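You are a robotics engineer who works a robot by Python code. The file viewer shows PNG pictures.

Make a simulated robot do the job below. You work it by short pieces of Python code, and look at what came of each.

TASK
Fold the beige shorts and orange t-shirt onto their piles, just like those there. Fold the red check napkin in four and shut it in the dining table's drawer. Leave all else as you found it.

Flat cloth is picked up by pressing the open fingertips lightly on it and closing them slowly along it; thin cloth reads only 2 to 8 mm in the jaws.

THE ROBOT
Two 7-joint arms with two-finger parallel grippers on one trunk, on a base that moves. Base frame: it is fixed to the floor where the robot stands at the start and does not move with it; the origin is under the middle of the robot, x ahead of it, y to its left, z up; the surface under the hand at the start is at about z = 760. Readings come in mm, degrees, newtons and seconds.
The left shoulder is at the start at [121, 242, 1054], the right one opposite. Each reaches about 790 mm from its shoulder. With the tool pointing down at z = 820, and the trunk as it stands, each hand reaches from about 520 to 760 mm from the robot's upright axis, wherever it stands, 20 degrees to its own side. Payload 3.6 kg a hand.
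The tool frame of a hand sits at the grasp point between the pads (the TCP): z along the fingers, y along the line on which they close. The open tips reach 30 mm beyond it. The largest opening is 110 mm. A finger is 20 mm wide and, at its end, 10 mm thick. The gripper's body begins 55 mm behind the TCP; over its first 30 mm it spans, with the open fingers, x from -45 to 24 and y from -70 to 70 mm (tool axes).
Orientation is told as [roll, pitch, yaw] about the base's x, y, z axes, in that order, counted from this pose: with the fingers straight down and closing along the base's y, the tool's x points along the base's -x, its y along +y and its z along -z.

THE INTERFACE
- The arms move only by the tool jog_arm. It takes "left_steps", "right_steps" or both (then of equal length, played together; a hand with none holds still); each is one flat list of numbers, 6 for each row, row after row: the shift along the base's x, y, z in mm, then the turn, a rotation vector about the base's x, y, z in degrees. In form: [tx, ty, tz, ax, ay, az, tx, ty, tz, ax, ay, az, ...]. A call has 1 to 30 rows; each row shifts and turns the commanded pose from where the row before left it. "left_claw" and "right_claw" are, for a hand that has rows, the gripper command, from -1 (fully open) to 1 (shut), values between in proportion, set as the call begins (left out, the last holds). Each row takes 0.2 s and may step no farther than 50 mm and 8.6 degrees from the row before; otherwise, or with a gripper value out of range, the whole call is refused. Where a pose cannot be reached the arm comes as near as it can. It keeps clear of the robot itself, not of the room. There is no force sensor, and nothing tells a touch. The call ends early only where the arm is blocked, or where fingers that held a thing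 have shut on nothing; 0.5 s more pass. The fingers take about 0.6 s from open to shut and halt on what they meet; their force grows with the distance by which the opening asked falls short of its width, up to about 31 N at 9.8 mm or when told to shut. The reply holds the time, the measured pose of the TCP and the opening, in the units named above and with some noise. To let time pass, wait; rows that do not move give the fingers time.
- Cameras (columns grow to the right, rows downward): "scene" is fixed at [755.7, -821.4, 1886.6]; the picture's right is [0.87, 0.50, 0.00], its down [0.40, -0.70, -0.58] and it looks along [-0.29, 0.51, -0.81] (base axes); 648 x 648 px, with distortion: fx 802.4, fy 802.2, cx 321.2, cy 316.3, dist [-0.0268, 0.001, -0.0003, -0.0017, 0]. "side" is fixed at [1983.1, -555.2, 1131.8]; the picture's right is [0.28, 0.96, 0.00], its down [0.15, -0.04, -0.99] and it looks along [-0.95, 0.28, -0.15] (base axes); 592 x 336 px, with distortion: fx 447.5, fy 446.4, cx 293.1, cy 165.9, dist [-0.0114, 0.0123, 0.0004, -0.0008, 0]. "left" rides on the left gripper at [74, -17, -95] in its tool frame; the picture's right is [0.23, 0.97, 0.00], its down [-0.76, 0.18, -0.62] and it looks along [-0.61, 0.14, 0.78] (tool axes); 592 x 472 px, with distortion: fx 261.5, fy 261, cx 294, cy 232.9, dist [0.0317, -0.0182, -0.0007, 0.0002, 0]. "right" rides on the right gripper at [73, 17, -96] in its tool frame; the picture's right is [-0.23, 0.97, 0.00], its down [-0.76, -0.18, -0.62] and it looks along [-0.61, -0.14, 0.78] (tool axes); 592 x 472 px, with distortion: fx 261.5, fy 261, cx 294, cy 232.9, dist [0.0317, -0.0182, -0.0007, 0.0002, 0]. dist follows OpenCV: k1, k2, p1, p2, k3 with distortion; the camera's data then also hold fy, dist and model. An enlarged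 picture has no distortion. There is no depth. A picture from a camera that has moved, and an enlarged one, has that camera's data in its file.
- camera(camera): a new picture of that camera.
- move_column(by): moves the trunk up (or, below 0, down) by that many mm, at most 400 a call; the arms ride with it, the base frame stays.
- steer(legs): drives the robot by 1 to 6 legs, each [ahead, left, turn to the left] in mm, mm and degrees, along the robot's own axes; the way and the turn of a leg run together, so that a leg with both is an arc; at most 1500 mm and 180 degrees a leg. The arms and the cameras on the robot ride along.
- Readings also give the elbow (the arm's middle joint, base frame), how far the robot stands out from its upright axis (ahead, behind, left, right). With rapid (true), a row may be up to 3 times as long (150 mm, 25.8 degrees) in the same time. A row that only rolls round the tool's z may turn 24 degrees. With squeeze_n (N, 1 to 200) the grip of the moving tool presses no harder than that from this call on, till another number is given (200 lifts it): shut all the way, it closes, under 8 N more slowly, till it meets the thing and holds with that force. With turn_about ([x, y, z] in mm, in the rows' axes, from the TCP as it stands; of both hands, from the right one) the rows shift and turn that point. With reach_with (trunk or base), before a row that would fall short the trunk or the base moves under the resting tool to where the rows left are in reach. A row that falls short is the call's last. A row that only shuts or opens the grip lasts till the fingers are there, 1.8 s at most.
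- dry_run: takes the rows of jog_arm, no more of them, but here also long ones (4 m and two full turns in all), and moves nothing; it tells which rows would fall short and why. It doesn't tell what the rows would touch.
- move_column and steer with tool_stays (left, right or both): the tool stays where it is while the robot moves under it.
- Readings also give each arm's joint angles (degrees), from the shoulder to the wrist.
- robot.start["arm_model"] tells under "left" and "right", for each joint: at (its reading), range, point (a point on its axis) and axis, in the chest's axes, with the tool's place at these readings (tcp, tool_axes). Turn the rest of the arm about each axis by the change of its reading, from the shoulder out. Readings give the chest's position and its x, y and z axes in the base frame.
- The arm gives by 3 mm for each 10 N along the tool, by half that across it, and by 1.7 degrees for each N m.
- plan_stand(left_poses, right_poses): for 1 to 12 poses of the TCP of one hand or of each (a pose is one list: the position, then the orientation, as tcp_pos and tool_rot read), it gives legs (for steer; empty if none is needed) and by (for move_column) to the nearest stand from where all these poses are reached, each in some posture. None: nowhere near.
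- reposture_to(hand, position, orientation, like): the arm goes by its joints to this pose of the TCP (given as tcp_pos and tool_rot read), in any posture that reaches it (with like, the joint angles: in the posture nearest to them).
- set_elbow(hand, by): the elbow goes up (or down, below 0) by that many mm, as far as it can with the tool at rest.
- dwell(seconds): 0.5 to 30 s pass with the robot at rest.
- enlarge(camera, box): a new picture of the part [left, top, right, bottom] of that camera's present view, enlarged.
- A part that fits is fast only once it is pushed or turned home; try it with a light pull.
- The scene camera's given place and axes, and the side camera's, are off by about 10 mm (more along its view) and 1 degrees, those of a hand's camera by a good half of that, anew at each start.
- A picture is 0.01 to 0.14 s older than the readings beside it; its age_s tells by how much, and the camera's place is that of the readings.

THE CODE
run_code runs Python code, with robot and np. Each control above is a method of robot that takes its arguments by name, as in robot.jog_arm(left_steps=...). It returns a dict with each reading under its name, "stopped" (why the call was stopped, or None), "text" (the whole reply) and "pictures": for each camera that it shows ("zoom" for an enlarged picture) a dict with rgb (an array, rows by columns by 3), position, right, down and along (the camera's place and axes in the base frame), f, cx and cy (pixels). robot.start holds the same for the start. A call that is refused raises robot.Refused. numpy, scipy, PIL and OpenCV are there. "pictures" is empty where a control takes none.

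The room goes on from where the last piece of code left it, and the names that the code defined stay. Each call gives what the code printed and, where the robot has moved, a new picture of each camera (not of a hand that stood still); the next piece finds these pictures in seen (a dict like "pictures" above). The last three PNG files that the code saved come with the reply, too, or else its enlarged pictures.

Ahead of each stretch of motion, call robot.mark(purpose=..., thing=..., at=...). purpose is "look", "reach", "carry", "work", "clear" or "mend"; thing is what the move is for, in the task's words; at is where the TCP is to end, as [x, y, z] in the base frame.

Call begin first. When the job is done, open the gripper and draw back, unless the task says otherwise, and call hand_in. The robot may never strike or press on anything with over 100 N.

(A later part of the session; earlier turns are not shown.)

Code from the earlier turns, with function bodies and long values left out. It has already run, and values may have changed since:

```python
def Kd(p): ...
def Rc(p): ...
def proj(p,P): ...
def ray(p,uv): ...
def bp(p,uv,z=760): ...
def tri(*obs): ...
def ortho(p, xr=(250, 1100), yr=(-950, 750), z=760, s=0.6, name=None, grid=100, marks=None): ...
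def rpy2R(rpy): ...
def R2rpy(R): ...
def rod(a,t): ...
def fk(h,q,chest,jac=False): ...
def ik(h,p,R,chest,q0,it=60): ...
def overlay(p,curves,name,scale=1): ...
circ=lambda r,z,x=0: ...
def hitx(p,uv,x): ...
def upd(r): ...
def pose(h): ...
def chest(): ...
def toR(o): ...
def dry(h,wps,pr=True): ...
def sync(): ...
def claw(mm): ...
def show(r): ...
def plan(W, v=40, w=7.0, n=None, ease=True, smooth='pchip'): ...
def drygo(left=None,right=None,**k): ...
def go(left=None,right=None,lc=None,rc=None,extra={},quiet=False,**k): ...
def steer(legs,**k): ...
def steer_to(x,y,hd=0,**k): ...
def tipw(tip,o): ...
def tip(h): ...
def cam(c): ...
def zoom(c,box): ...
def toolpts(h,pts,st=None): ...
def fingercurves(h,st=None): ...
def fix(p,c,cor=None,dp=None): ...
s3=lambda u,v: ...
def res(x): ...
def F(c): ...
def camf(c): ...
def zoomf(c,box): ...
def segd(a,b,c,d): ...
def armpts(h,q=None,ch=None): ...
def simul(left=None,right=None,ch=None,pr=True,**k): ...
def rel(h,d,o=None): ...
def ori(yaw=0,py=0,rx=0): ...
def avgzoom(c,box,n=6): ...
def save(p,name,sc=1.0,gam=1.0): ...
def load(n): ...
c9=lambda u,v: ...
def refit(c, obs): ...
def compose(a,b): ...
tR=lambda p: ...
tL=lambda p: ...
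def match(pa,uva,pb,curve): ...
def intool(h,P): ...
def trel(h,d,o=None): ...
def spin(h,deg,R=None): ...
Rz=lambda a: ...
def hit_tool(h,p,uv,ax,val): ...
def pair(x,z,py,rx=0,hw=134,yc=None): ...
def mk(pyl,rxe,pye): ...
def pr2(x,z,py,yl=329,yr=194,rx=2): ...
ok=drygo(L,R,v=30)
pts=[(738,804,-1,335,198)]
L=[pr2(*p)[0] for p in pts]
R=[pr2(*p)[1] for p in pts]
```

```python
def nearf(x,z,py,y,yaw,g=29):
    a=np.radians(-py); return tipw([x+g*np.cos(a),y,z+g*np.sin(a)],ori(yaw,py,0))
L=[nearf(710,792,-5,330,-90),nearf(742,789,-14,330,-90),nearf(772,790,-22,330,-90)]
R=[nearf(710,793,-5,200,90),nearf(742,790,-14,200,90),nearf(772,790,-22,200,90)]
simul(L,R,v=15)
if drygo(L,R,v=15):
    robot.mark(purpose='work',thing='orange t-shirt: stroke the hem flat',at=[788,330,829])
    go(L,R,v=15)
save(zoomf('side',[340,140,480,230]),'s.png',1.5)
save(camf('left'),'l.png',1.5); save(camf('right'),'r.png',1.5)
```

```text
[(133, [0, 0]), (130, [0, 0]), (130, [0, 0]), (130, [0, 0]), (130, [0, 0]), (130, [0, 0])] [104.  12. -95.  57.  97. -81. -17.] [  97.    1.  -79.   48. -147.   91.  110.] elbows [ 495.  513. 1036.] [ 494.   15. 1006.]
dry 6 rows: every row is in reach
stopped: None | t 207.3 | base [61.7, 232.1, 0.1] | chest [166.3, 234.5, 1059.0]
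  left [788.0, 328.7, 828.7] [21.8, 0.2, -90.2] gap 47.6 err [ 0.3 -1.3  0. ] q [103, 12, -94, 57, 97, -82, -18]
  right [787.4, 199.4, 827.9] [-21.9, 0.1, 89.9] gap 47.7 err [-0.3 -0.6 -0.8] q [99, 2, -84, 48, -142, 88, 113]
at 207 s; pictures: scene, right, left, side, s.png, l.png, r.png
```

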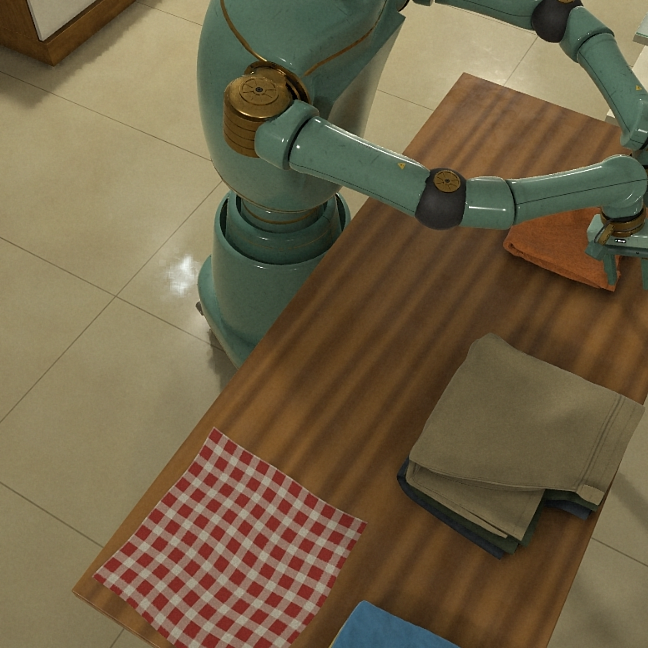

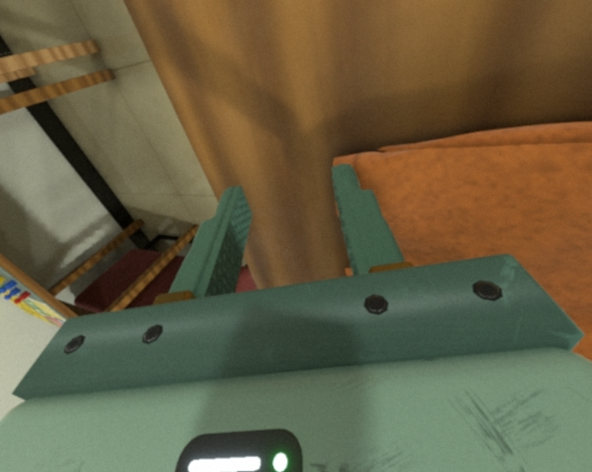

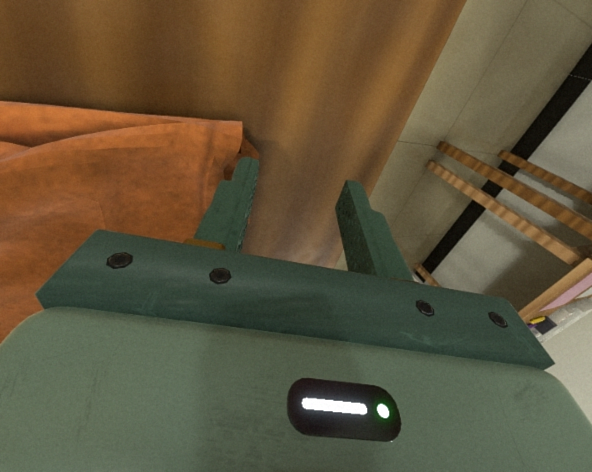

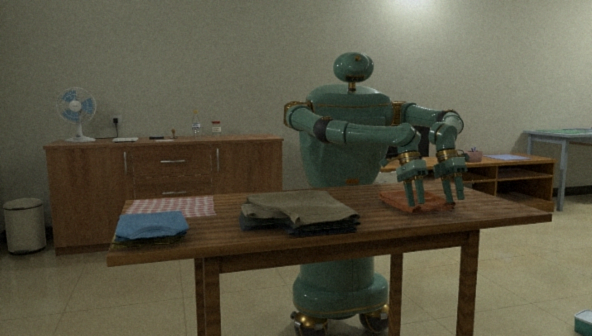

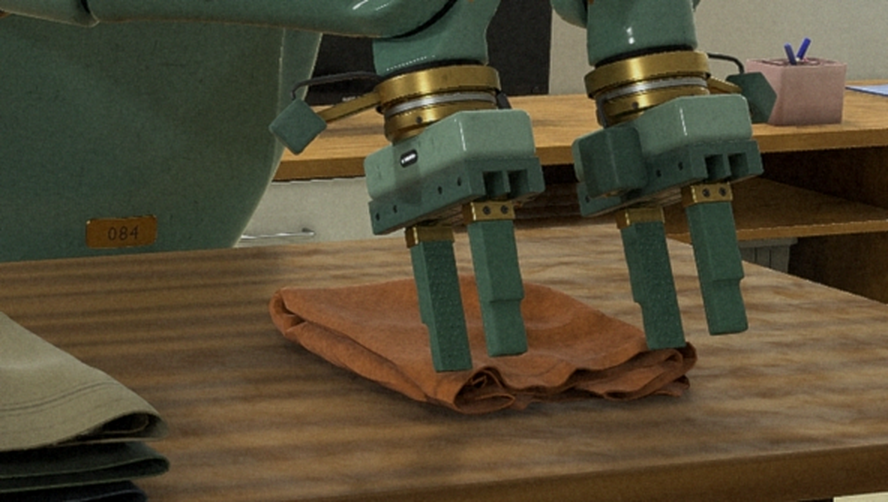

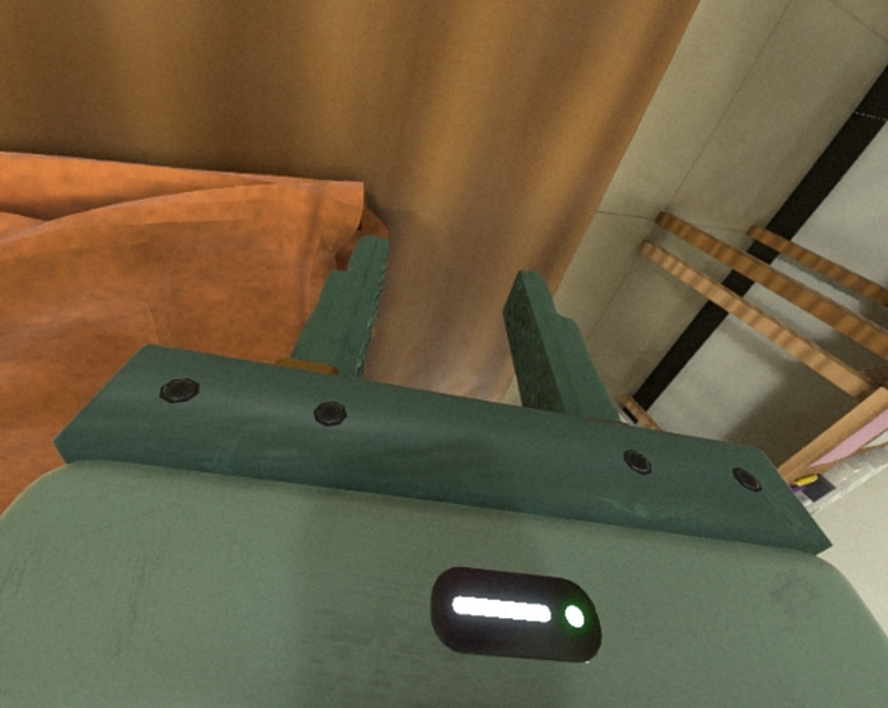

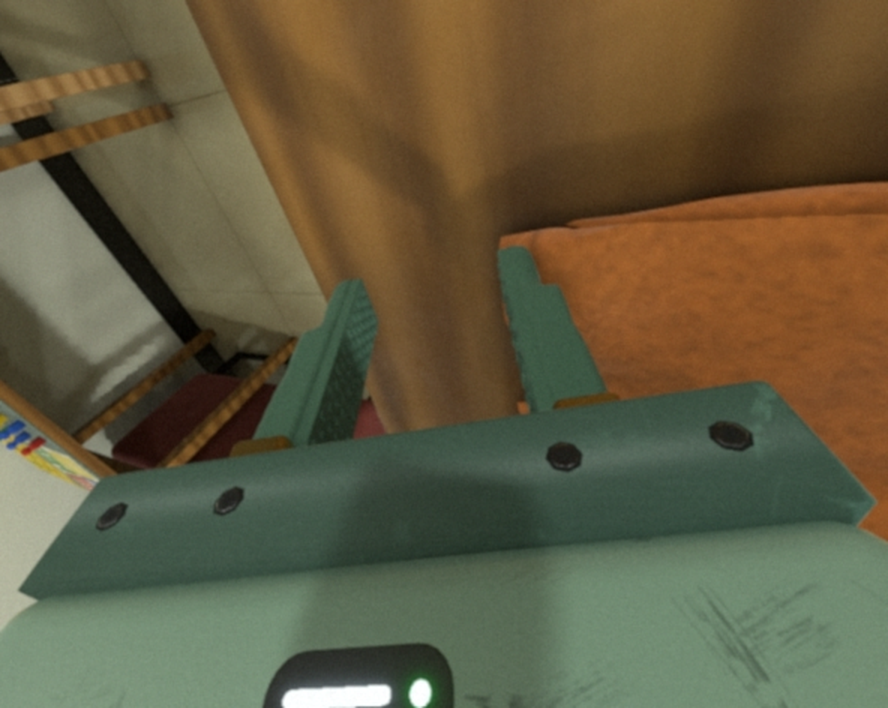

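```python
L=[tipw([785,325,835],ori(-100,-20,0)),tipw([720,290,850],ori(-145,-8,0)),tipw([674,267,835],ori(-180,0,0))]
R=[tipw([785,175,835],ori(90,-20,0)),tipw([690,80,860],ori(90,-8,0)),tipw([600,40,860],ori(90,0,0))]
simul(L,R)
if drygo(L,R):
    robot.mark(purpose='reach',thing='orange t-shirt package',at=[674,267,865])
    go(L,R,lc=104,rc=44)
ortho(zoomf('scene',[420,130,648,358]),xr=(500,850),yr=(100,450),s=2.5,name='o1.png',grid=50,z=778)
save(zoomf('side',[340,140,480,230]),'s.png',1.5)
```

```text
[(137, [0, 0]), (150, [0, 0]), (161, [0, 0]), (171, [0, 0]), (181, [0, 0]), (190, [0, 0]), (198, [0, 0]), (205, [0, 0]), (212, [0, 0]), (217, [0, 0]), (223, [0, 0]), (228, [0, 0]), (233, [0, 0]), (237, [0, 0]), (239, [0, 0])] [ 104.    9.  -86.   67.  124. -113.  -85.] [ 106.   43.  -85.  103. -128.  117.  112.] elbows [ 497.  496. 1043.] [ 435. -197. 1055.]
dry 15 rows: every row is in reach
stopped: None | t 210.7 | base [61.7, 232.1, 0.1] | chest [166.1, 234.4, 1059.2]
  left [673.9, 264.6, 865.0] [0.0, 0.0, 179.6] gap 104.2 err [-0.1 -2.4  0. ] q [104, 8, -85, 67, 123, -114, -85]
  right [599.3, 39.2, 890.0] [-0.4, 0.1, 90.1] gap 43.7 err [-0.7 -0.8  0. ] q [106, 43, -85, 104, -128, 116, 112]
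at 211 s; pictures: scene, right, left, side, o1.png, s.png
```

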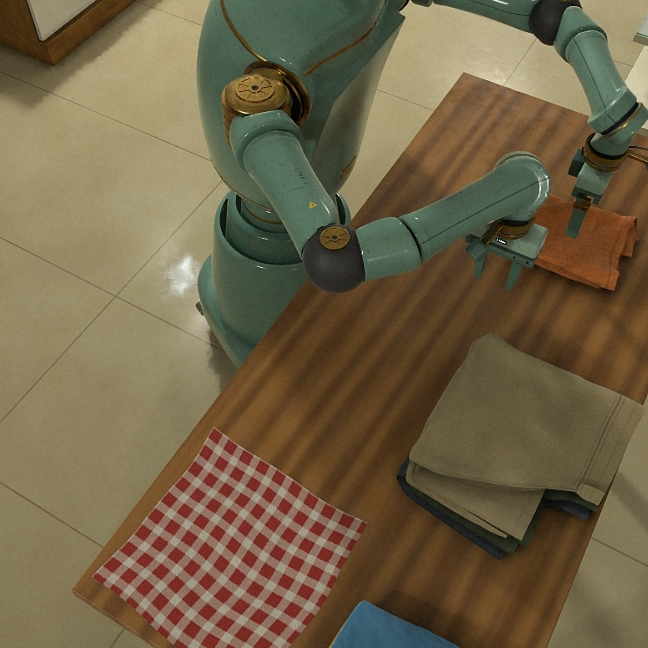

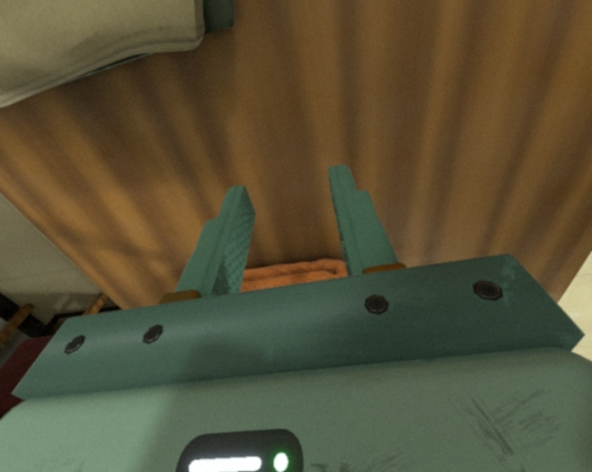

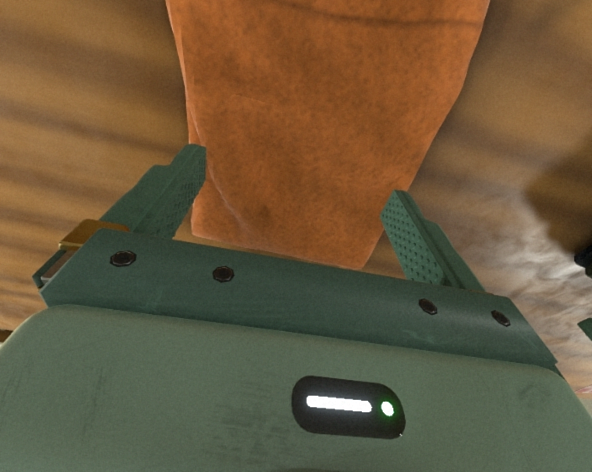

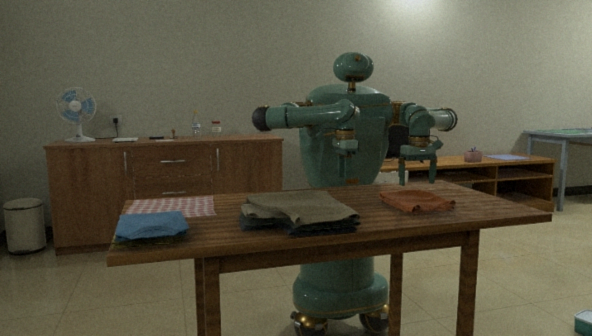

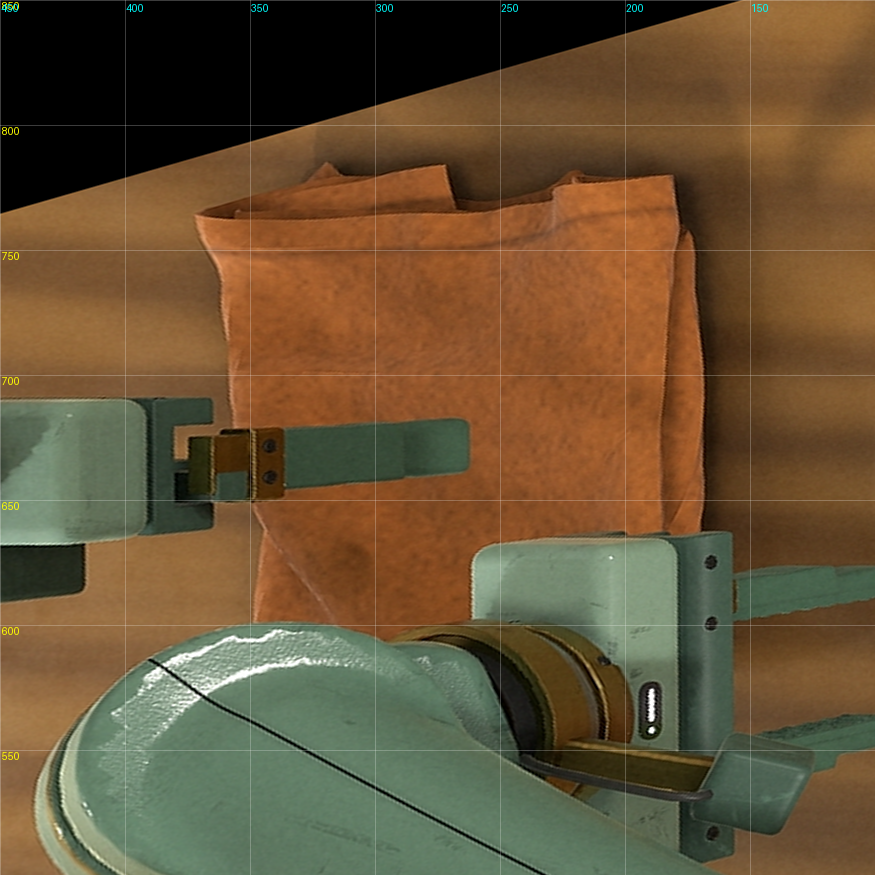

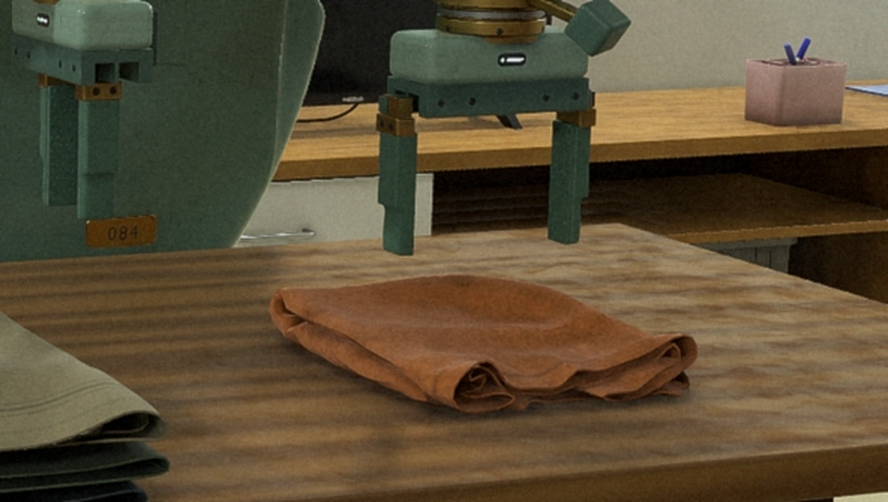

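```python
save(avgzoom('side',[370,175,470,225],4),'s.png',1.8)
save(zoomf('left',[120,0,520,320]),'l.png',1.6)
save(avgzoom('scene',[530,180,648,298],3),'c.png',1.3)
```

```text
at 211 s; pictures: s.png, l.png, c.png
```

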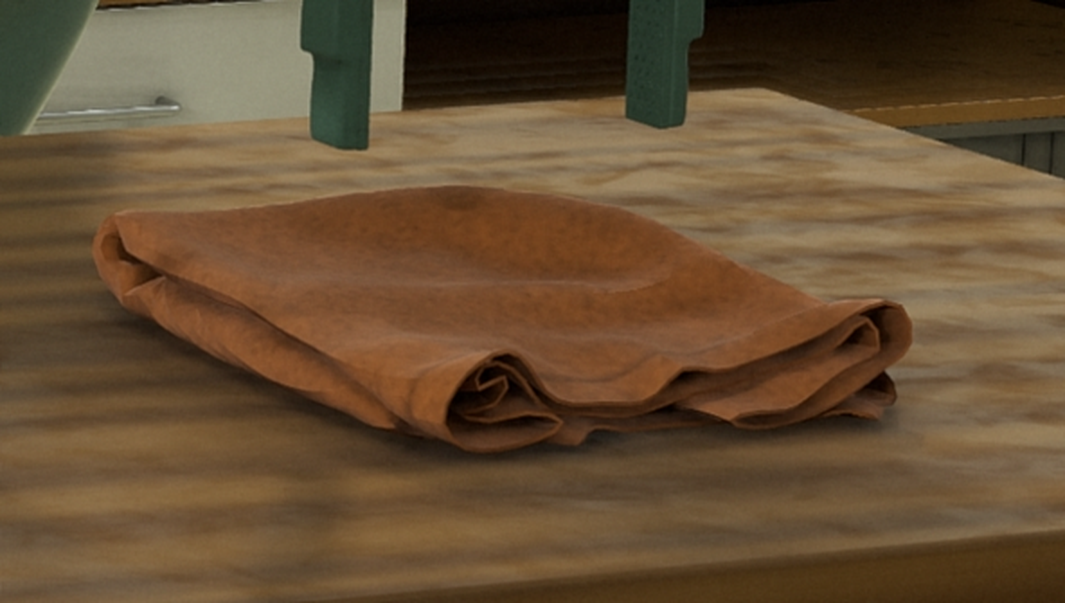

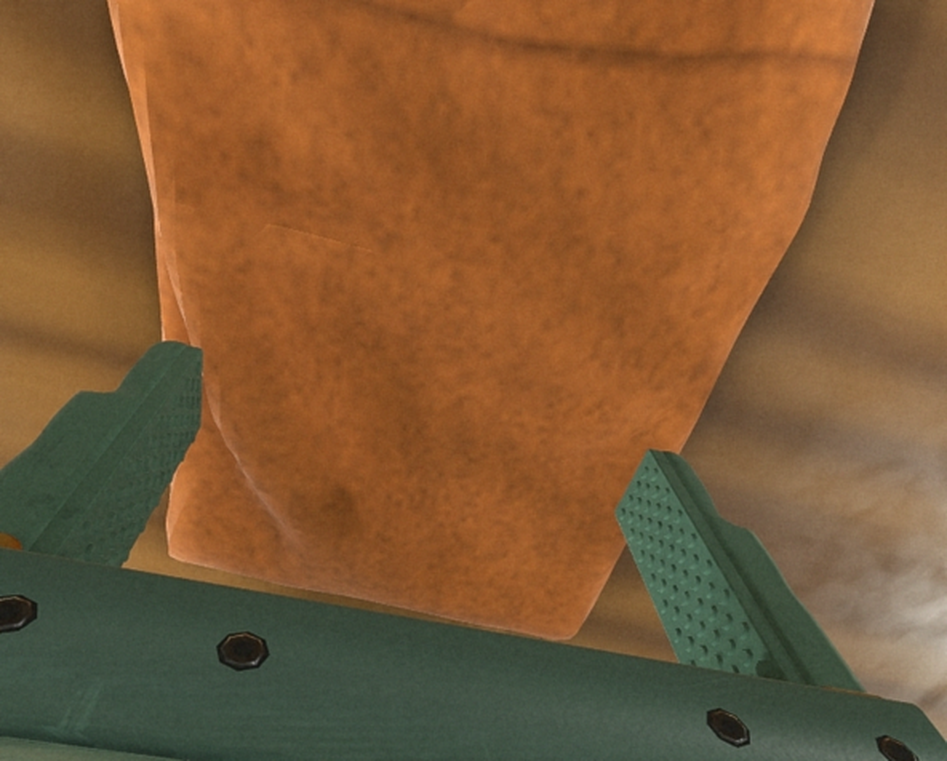

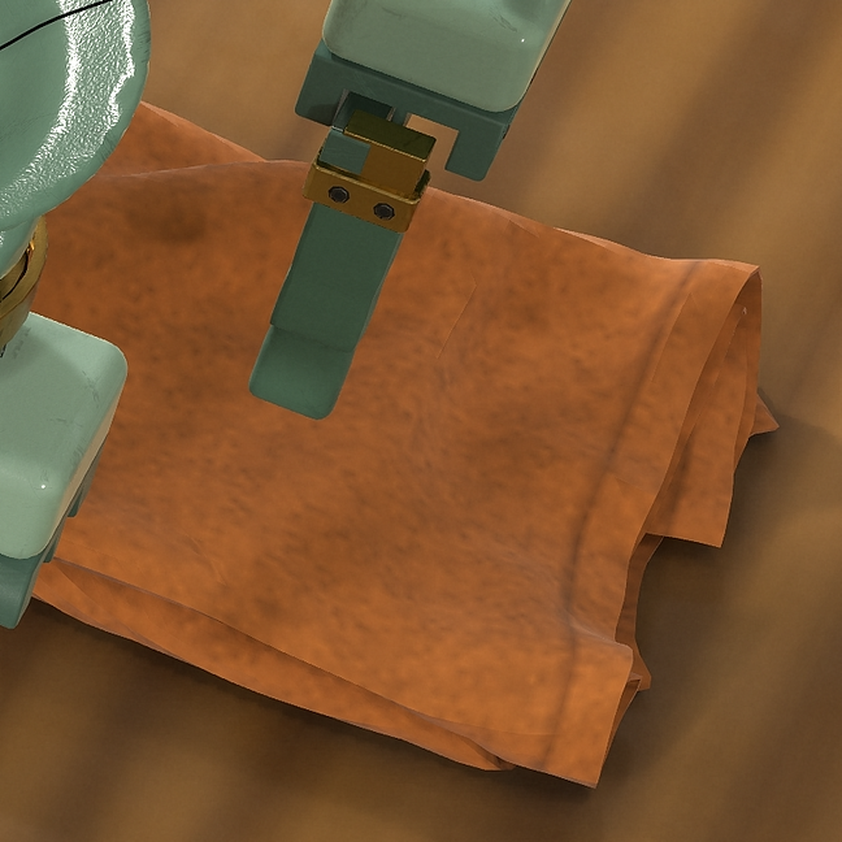

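```python
robot.mark(purpose='reach',thing='orange t-shirt package',at=[670,268,803])
go([tipw([670,269,790],ori(-180)),tipw([670,269,773],ori(-180))],None,v=22)
print(tip('left'))
save(zoomf('side',[340,140,480,230]),'s.png',1.5)
```

```text
stopped: None | t 211.9 | base [61.7, 232.1, 0.1] | chest [165.7, 234.5, 1059.1]
  left [670.5, 267.4, 804.1] [0.2, 0.0, 179.7] gap 104.2 err [ 0.5 -1.6  1.1] q [98, 9, -86, 67, 115, -107, -88]
  right [599.3, 39.3, 890.2] [-0.3, 0.1, 90.1] gap 43.7 err [-0.7 -0.7  0.2] q [106, 43, -85, 104, -128, 116, 112]
[670.49945169 267.29528189 774.10018277]
at 212 s; pictures: scene, left, side, s.png
```

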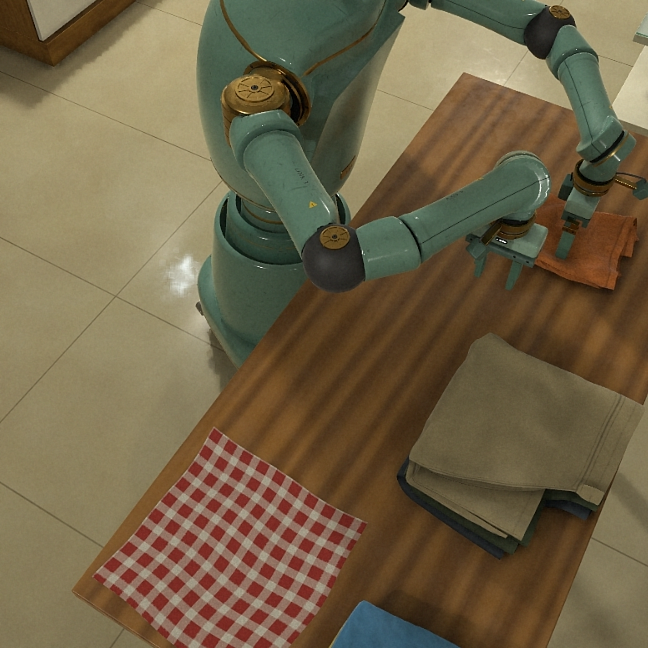

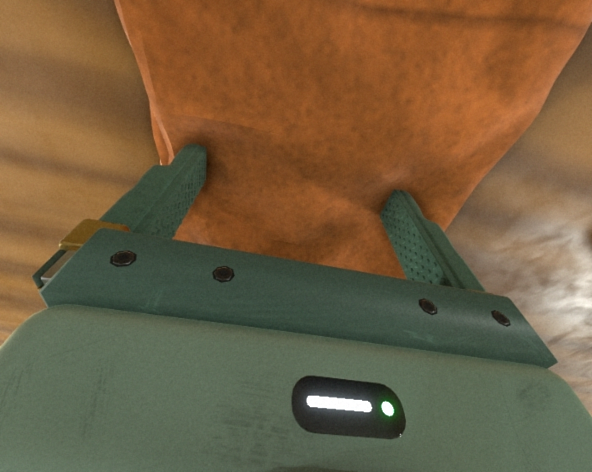

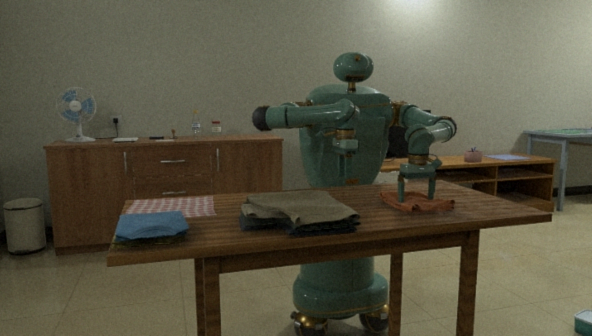

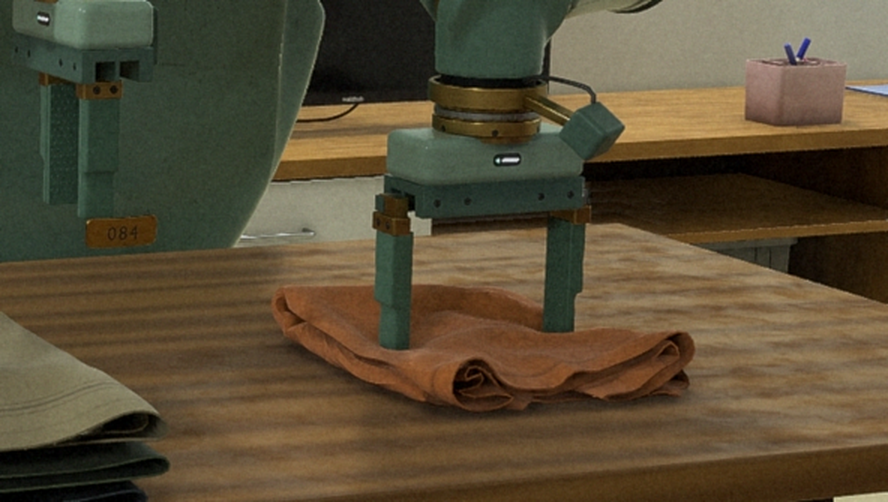

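```python
full=[tipw([669,269,771],ori(-178)),tipw([640,269,771],ori(-140)),tipw([590,269,770.5],ori(-70)),tipw([540,269,770],ori(0))]
simul(full,None); 
if drygo(full,None):
    robot.mark(purpose='work',thing='orange t-shirt package: turn it round',at=[540,269,800])
    go(full[:2],None,w=6)
print(tip('left'))
ortho(zoomf('scene',[400,100,648,348]),xr=(450,850),yr=(80,480),s=2.2,name='o1.png',grid=50,z=778)
save(zoomf('side',[340,140,480,230]),'s.png',1.5)
```

```text
[(240, [0]), (239, [0]), (238, [0]), (236, [0]), (235, [0]), (234, [0]), (233, [0]), (232, [0]), (232, [0]), (231, [0]), (231, [0]), (230, [0]), (230, [0]), (230, [0]), (230, [0]), (230, [0]), (230, [0]), (231, [0]), (231, [0]), (231, [0]), (232, [0]), (233, [0]), (234, [0]), (235, [0]), (236, [0]), (237, [0]), (237, [0])] [ 121.   13. -118.  104.  120.  -74.  105.] [ 106.   43.  -85.  104. -128.  116.  112.] elbows [ 487.  524. 1116.] [ 434. -198. 1056.]
dry 27 rows: every row is in reach
stopped: None | t 214.0 | base [61.7, 232.1, 0.1] | chest [165.9, 234.4, 1059.0]
  left [640.5, 266.7, 802.6] [0.2, 0.3, -140.4] gap 104.2 err [ 0.5 -2.3  1.6] q [101, 12, -93, 78, 117, -102, -43]
  right [599.4, 39.3, 890.0] [-0.3, 0.1, 90.1] gap 43.7 err [-0.6 -0.7  0. ] q [106, 43, -85, 104, -128, 116, 112]
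[640.6877814  266.71943746 772.600594  ]
at 214 s; pictures: scene, left, side, o1.png, s.png
```

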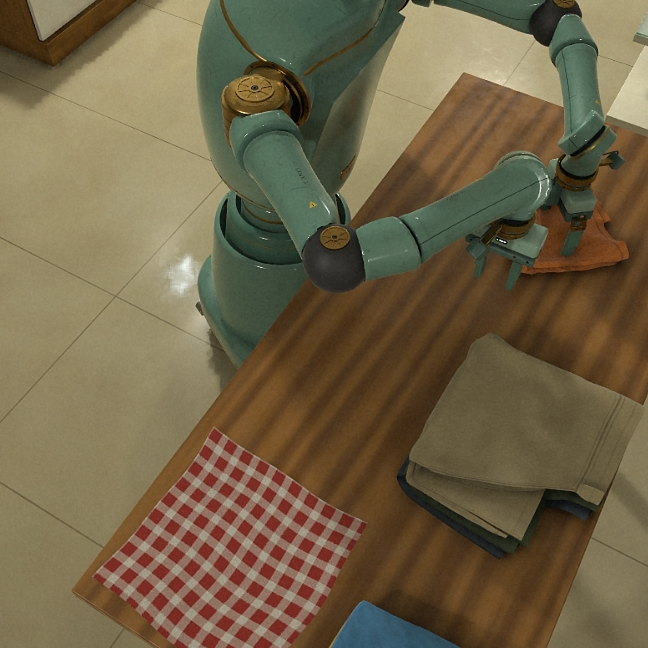

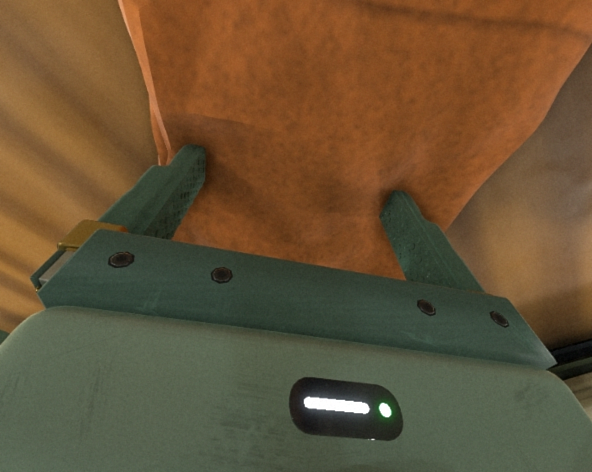

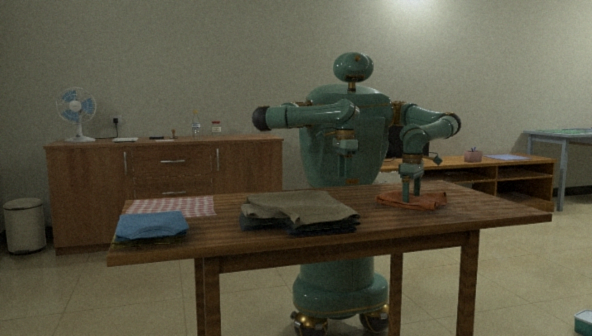

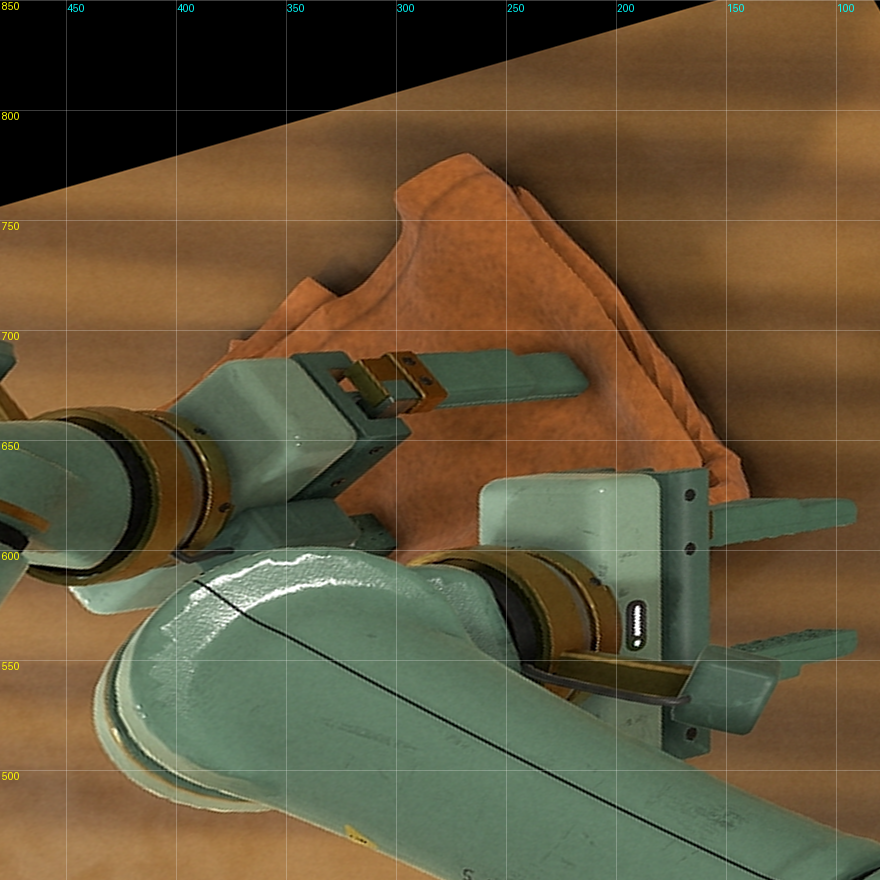

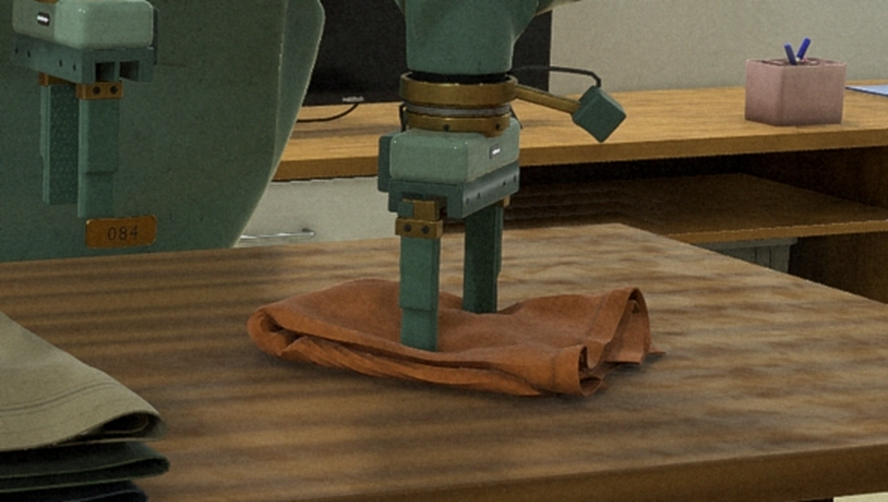

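```python
go(full[2:],None,w=6.5)
print(tip('left'))
ortho(zoomf('scene',[380,80,648,348]),xr=(380,760),yr=(80,480),s=2.2,name='o1.png',grid=50,z=778)
save(avgzoom('side',[340,150,460,225],3),'s.png',1.6)
```

```text
stopped: None | t 219.2 | base [61.7, 232.1, 0.1] | chest [166.1, 234.5, 1059.1]
  left [541.5, 267.4, 801.8] [0.2, 0.3, -0.4] gap 104.0 err [ 1.5 -1.6  1.8] q [122, 13, -119, 103, 121, -74, 104]
  right [599.6, 39.4, 889.9] [-0.3, 0.1, 90.1] gap 43.7 err [-0.4 -0.6 -0.1] q [106, 43, -85, 104, -128, 116, 112]
[541.34365694 267.50581359 771.800594  ]
at 219 s; pictures: scene, left, side, o1.png, s.png
```

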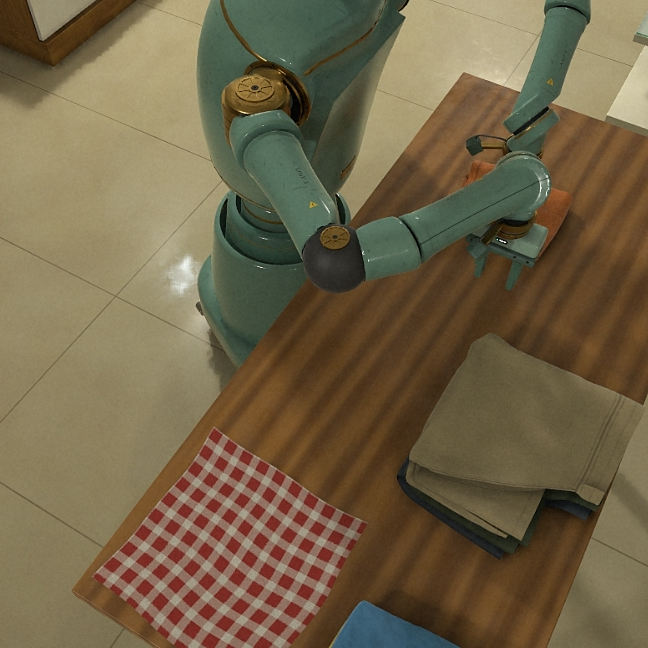

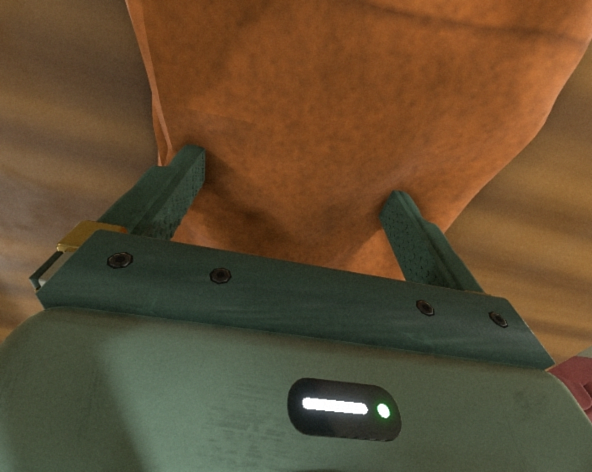

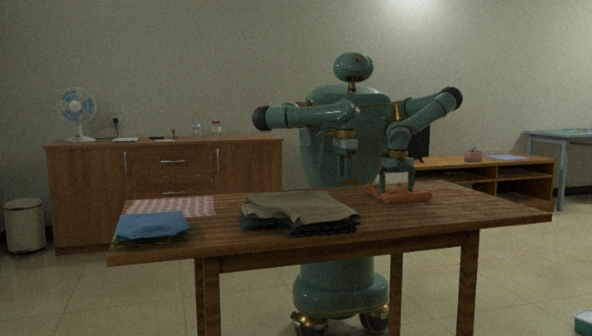

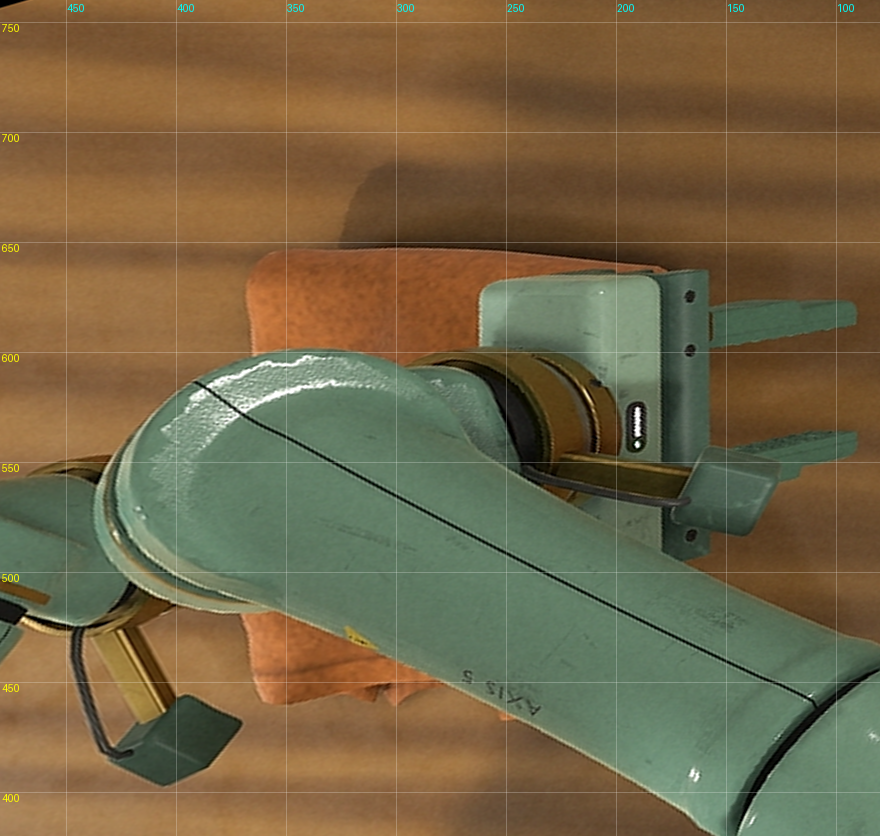

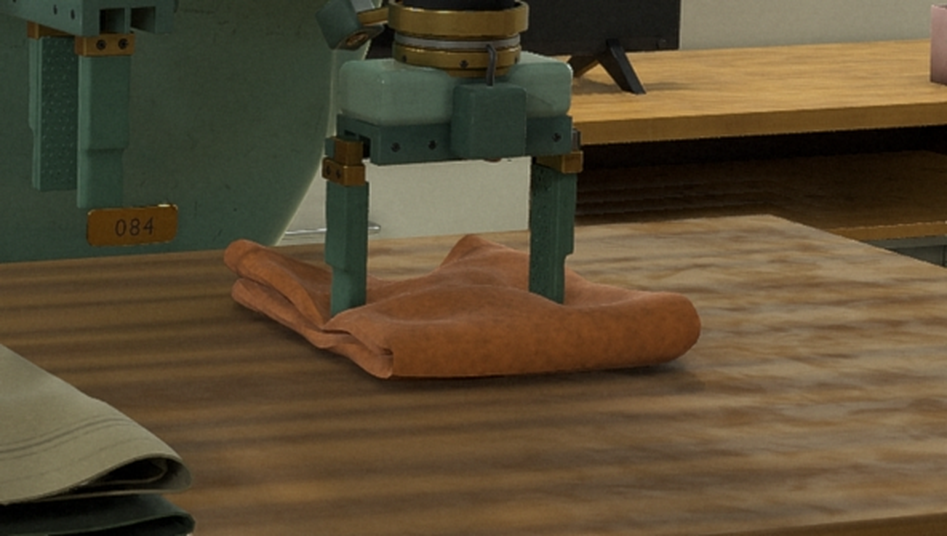

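```python
L=[tipw([548,275,815],ori(0,0,0)),tipw([600,325,830],ori(-50,8,0)),tipw([640,340,812],ori(-90,18,0))]
R=[tipw([602,60,858],ori(90,2,0)),tipw([625,140,840],ori(90,10,0)),tipw([635,205,812],ori(90,18,0))]
simul(L,R)
if drygo(L,R):
    robot.mark(purpose='reach',thing='orange t-shirt package: fold edge',at=[650,340,840])
    go(L[:1],R[:1],ease=False,quiet=True)
    go(L[1:],R[1:],lc=38,rc=38)
pl=camf('left'); pr=camf('right')
ortho(pl,xr=(420,700),yr=(150,400),s=3,name='l.png',grid=10,z=775)
ortho(pr,xr=(420,700),yr=(150,400),s=3,name='r.png',grid=10,z=775)
save(avgzoom('side',[340,150,460,225],3),'s.png',1.6)
```

```text
[(230, [0, 0]), (219, [0, 0]), (213, [0, 0]), (208, [0, 0]), (205, [0, 0]), (202, [0, 0]), (199, [0, 0]), (195, [0, 0]), (189, [0, 0]), (181, [0, 0]), (174, [0, 0]), (166, [0, 0]), (158, [0, 0]), (149, [0, 0]), (140, [0, 0]), (135, [0, 0])] [ 107.   15.  -97.   63.  146. -118.   -3.] [ 103.    4.  -91.   55. -121.  122.   99.] elbows [ 492.  531. 1051.] [4.980e+02 1.000e+00 1.035e+03]
dry 16 rows: every row is in reach
stopped: None | t 223.8 | base [61.7, 232.1, 0.1] | chest [166.2, 234.6, 1059.1]
  left [650.7, 338.5, 840.5] [-18.2, 0.1, -90.3] gap 37.7 err [ 1.4 -1.5 -0. ] q [106, 15, -96, 62, 146, -120, -2]
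  right [643.6, 204.8, 840.0] [18.0, 0.2, 90.3] gap 37.7 err [-0.7 -0.2 -0.5] q [103, 4, -91, 55, -120, 122, 99]
at 224 s; pictures: scene, right, left, side, l.png, r.png, s.png
```

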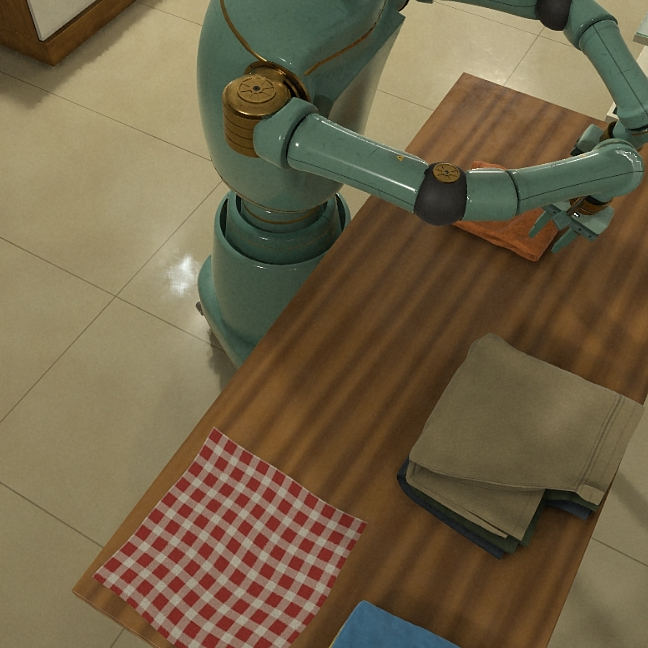

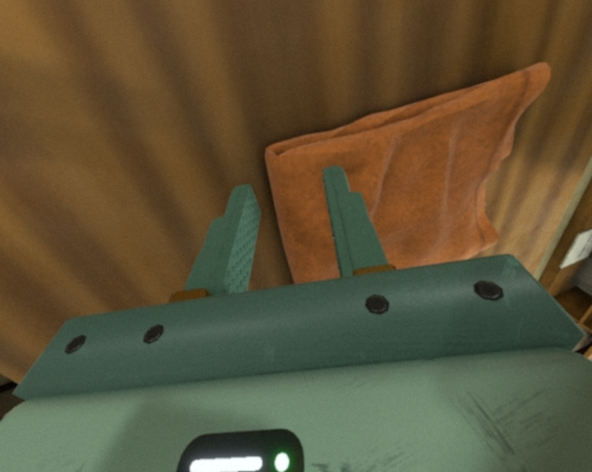

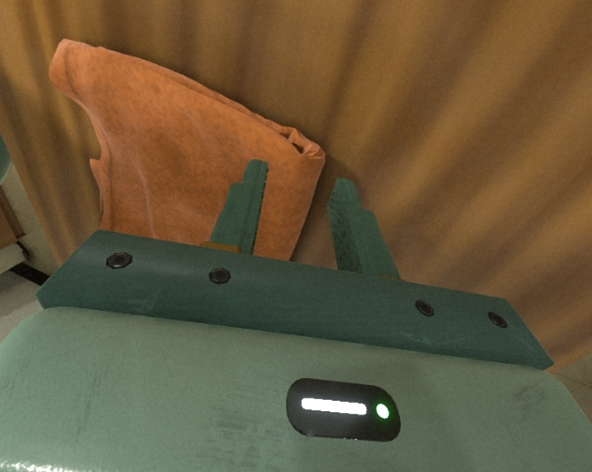

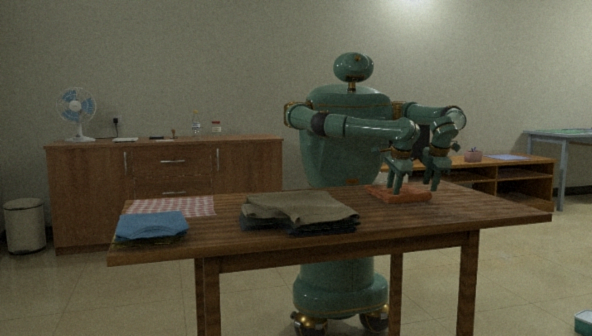

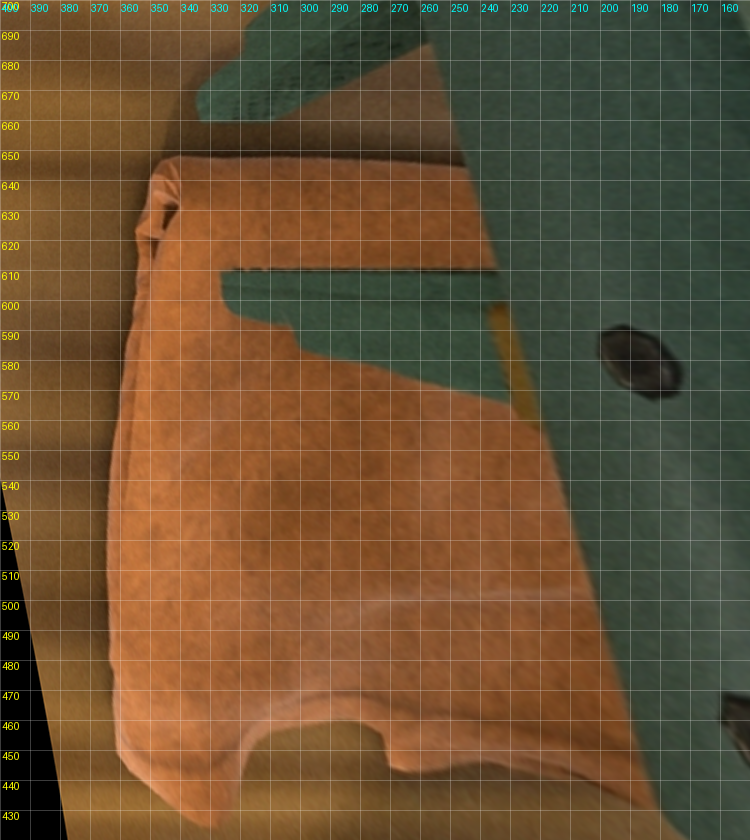

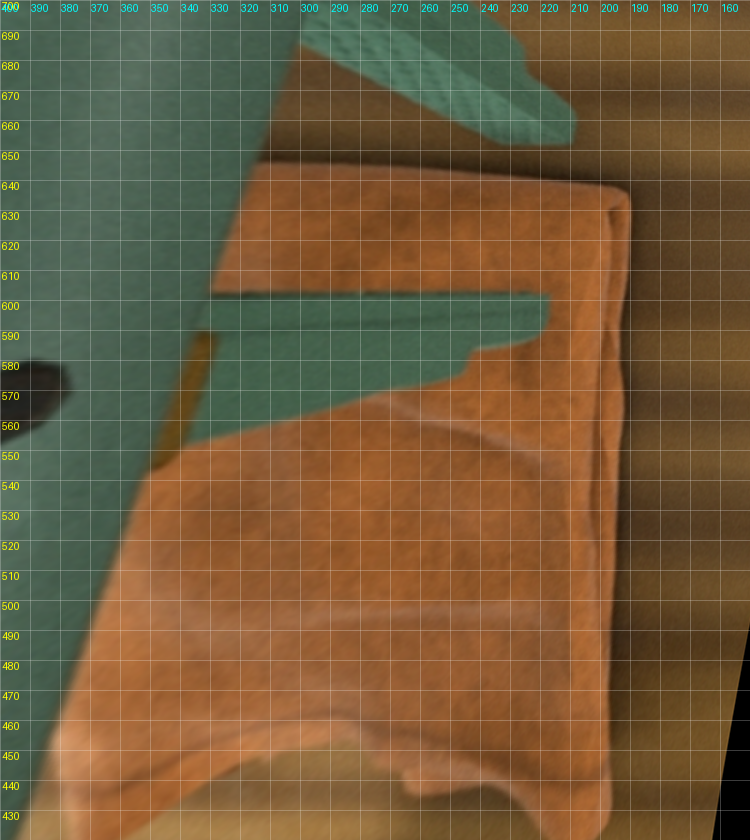

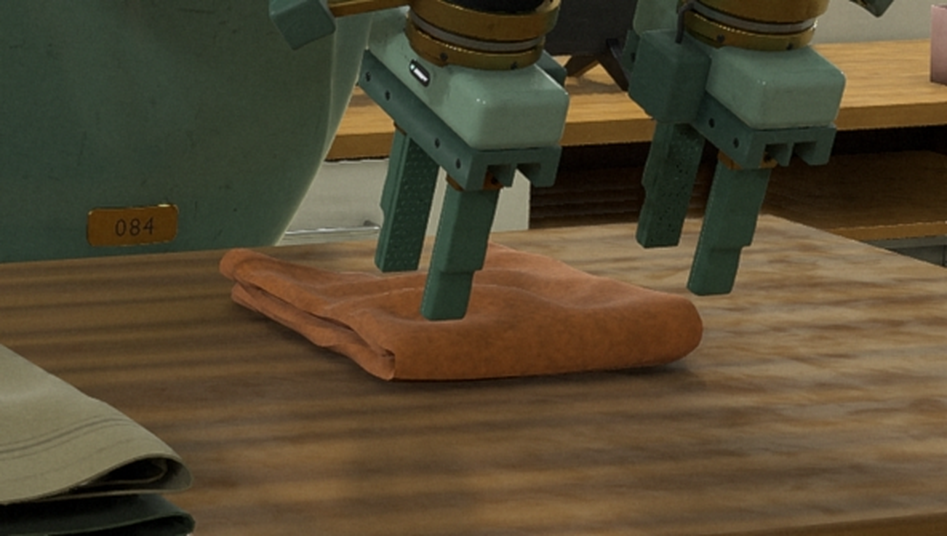

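```python
def pp(xl,xr,zl,zr,py,yl=333,yr=208,rx=2): return tipw([xl,yl,zl],ori(-90,py,-rx)),tipw([xr,yr,zr],ori(90,py,rx))
W=[pp(636,628,790,790,20),pp(633,625,770.5,772,20),pp(623,615,768,769.5,28)]
L=[w[0] for w in W]; R=[w[1] for w in W]
simul(L,R,v=20)
if drygo(L,R,v=20):
    robot.mark(purpose='reach',thing='orange t-shirt package: fold edge',at=[643,333,799])
    go(L[:2],R[:2],v=20)
print(tip('left'),tip('right'))
save(avgzoom('side',[360,160,460,220],3),'s.png',1.6)
save(zoomf('left',[170,70,430,290]),'l.png',1); save(zoomf('right',[170,70,430,290]),'r.png',1)
```

```text
[(131, [0, 0]), (127, [0, 0]), (127, [0, 0]), (127, [0, 0]), (127, [0, 0])] [ 100.   10.  -97.   51.  153. -124.   -5.] [  98.    0.  -93.   44. -117.  125.   91.] elbows [ 493.  505. 1014.] [ 494.   23. 1006.]
dry 5 rows: every row is in reach
stopped: None | t 225.0 | base [61.7, 232.1, 0.1] | chest [165.6, 234.6, 1059.3]
  left [643.8, 332.1, 799.6] [-20.0, -1.5, -89.8] gap 37.4 err [ 0.5 -1.9  0.9] q [101, 14, -95, 60, 142, -116, -5]
  right [635.2, 206.0, 802.3] [19.8, -1.8, 89.2] gap 37.5 err [-0.1 -1.   2.1] q [98, 5, -90, 55, -120, 118, 101]
[633.54203413 331.32623975 771.41888165] [625.05123201 207.02841255 774.08750497]
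at 225 s; pictures: scene, right, left, side, s.png, l.png, r.png
```

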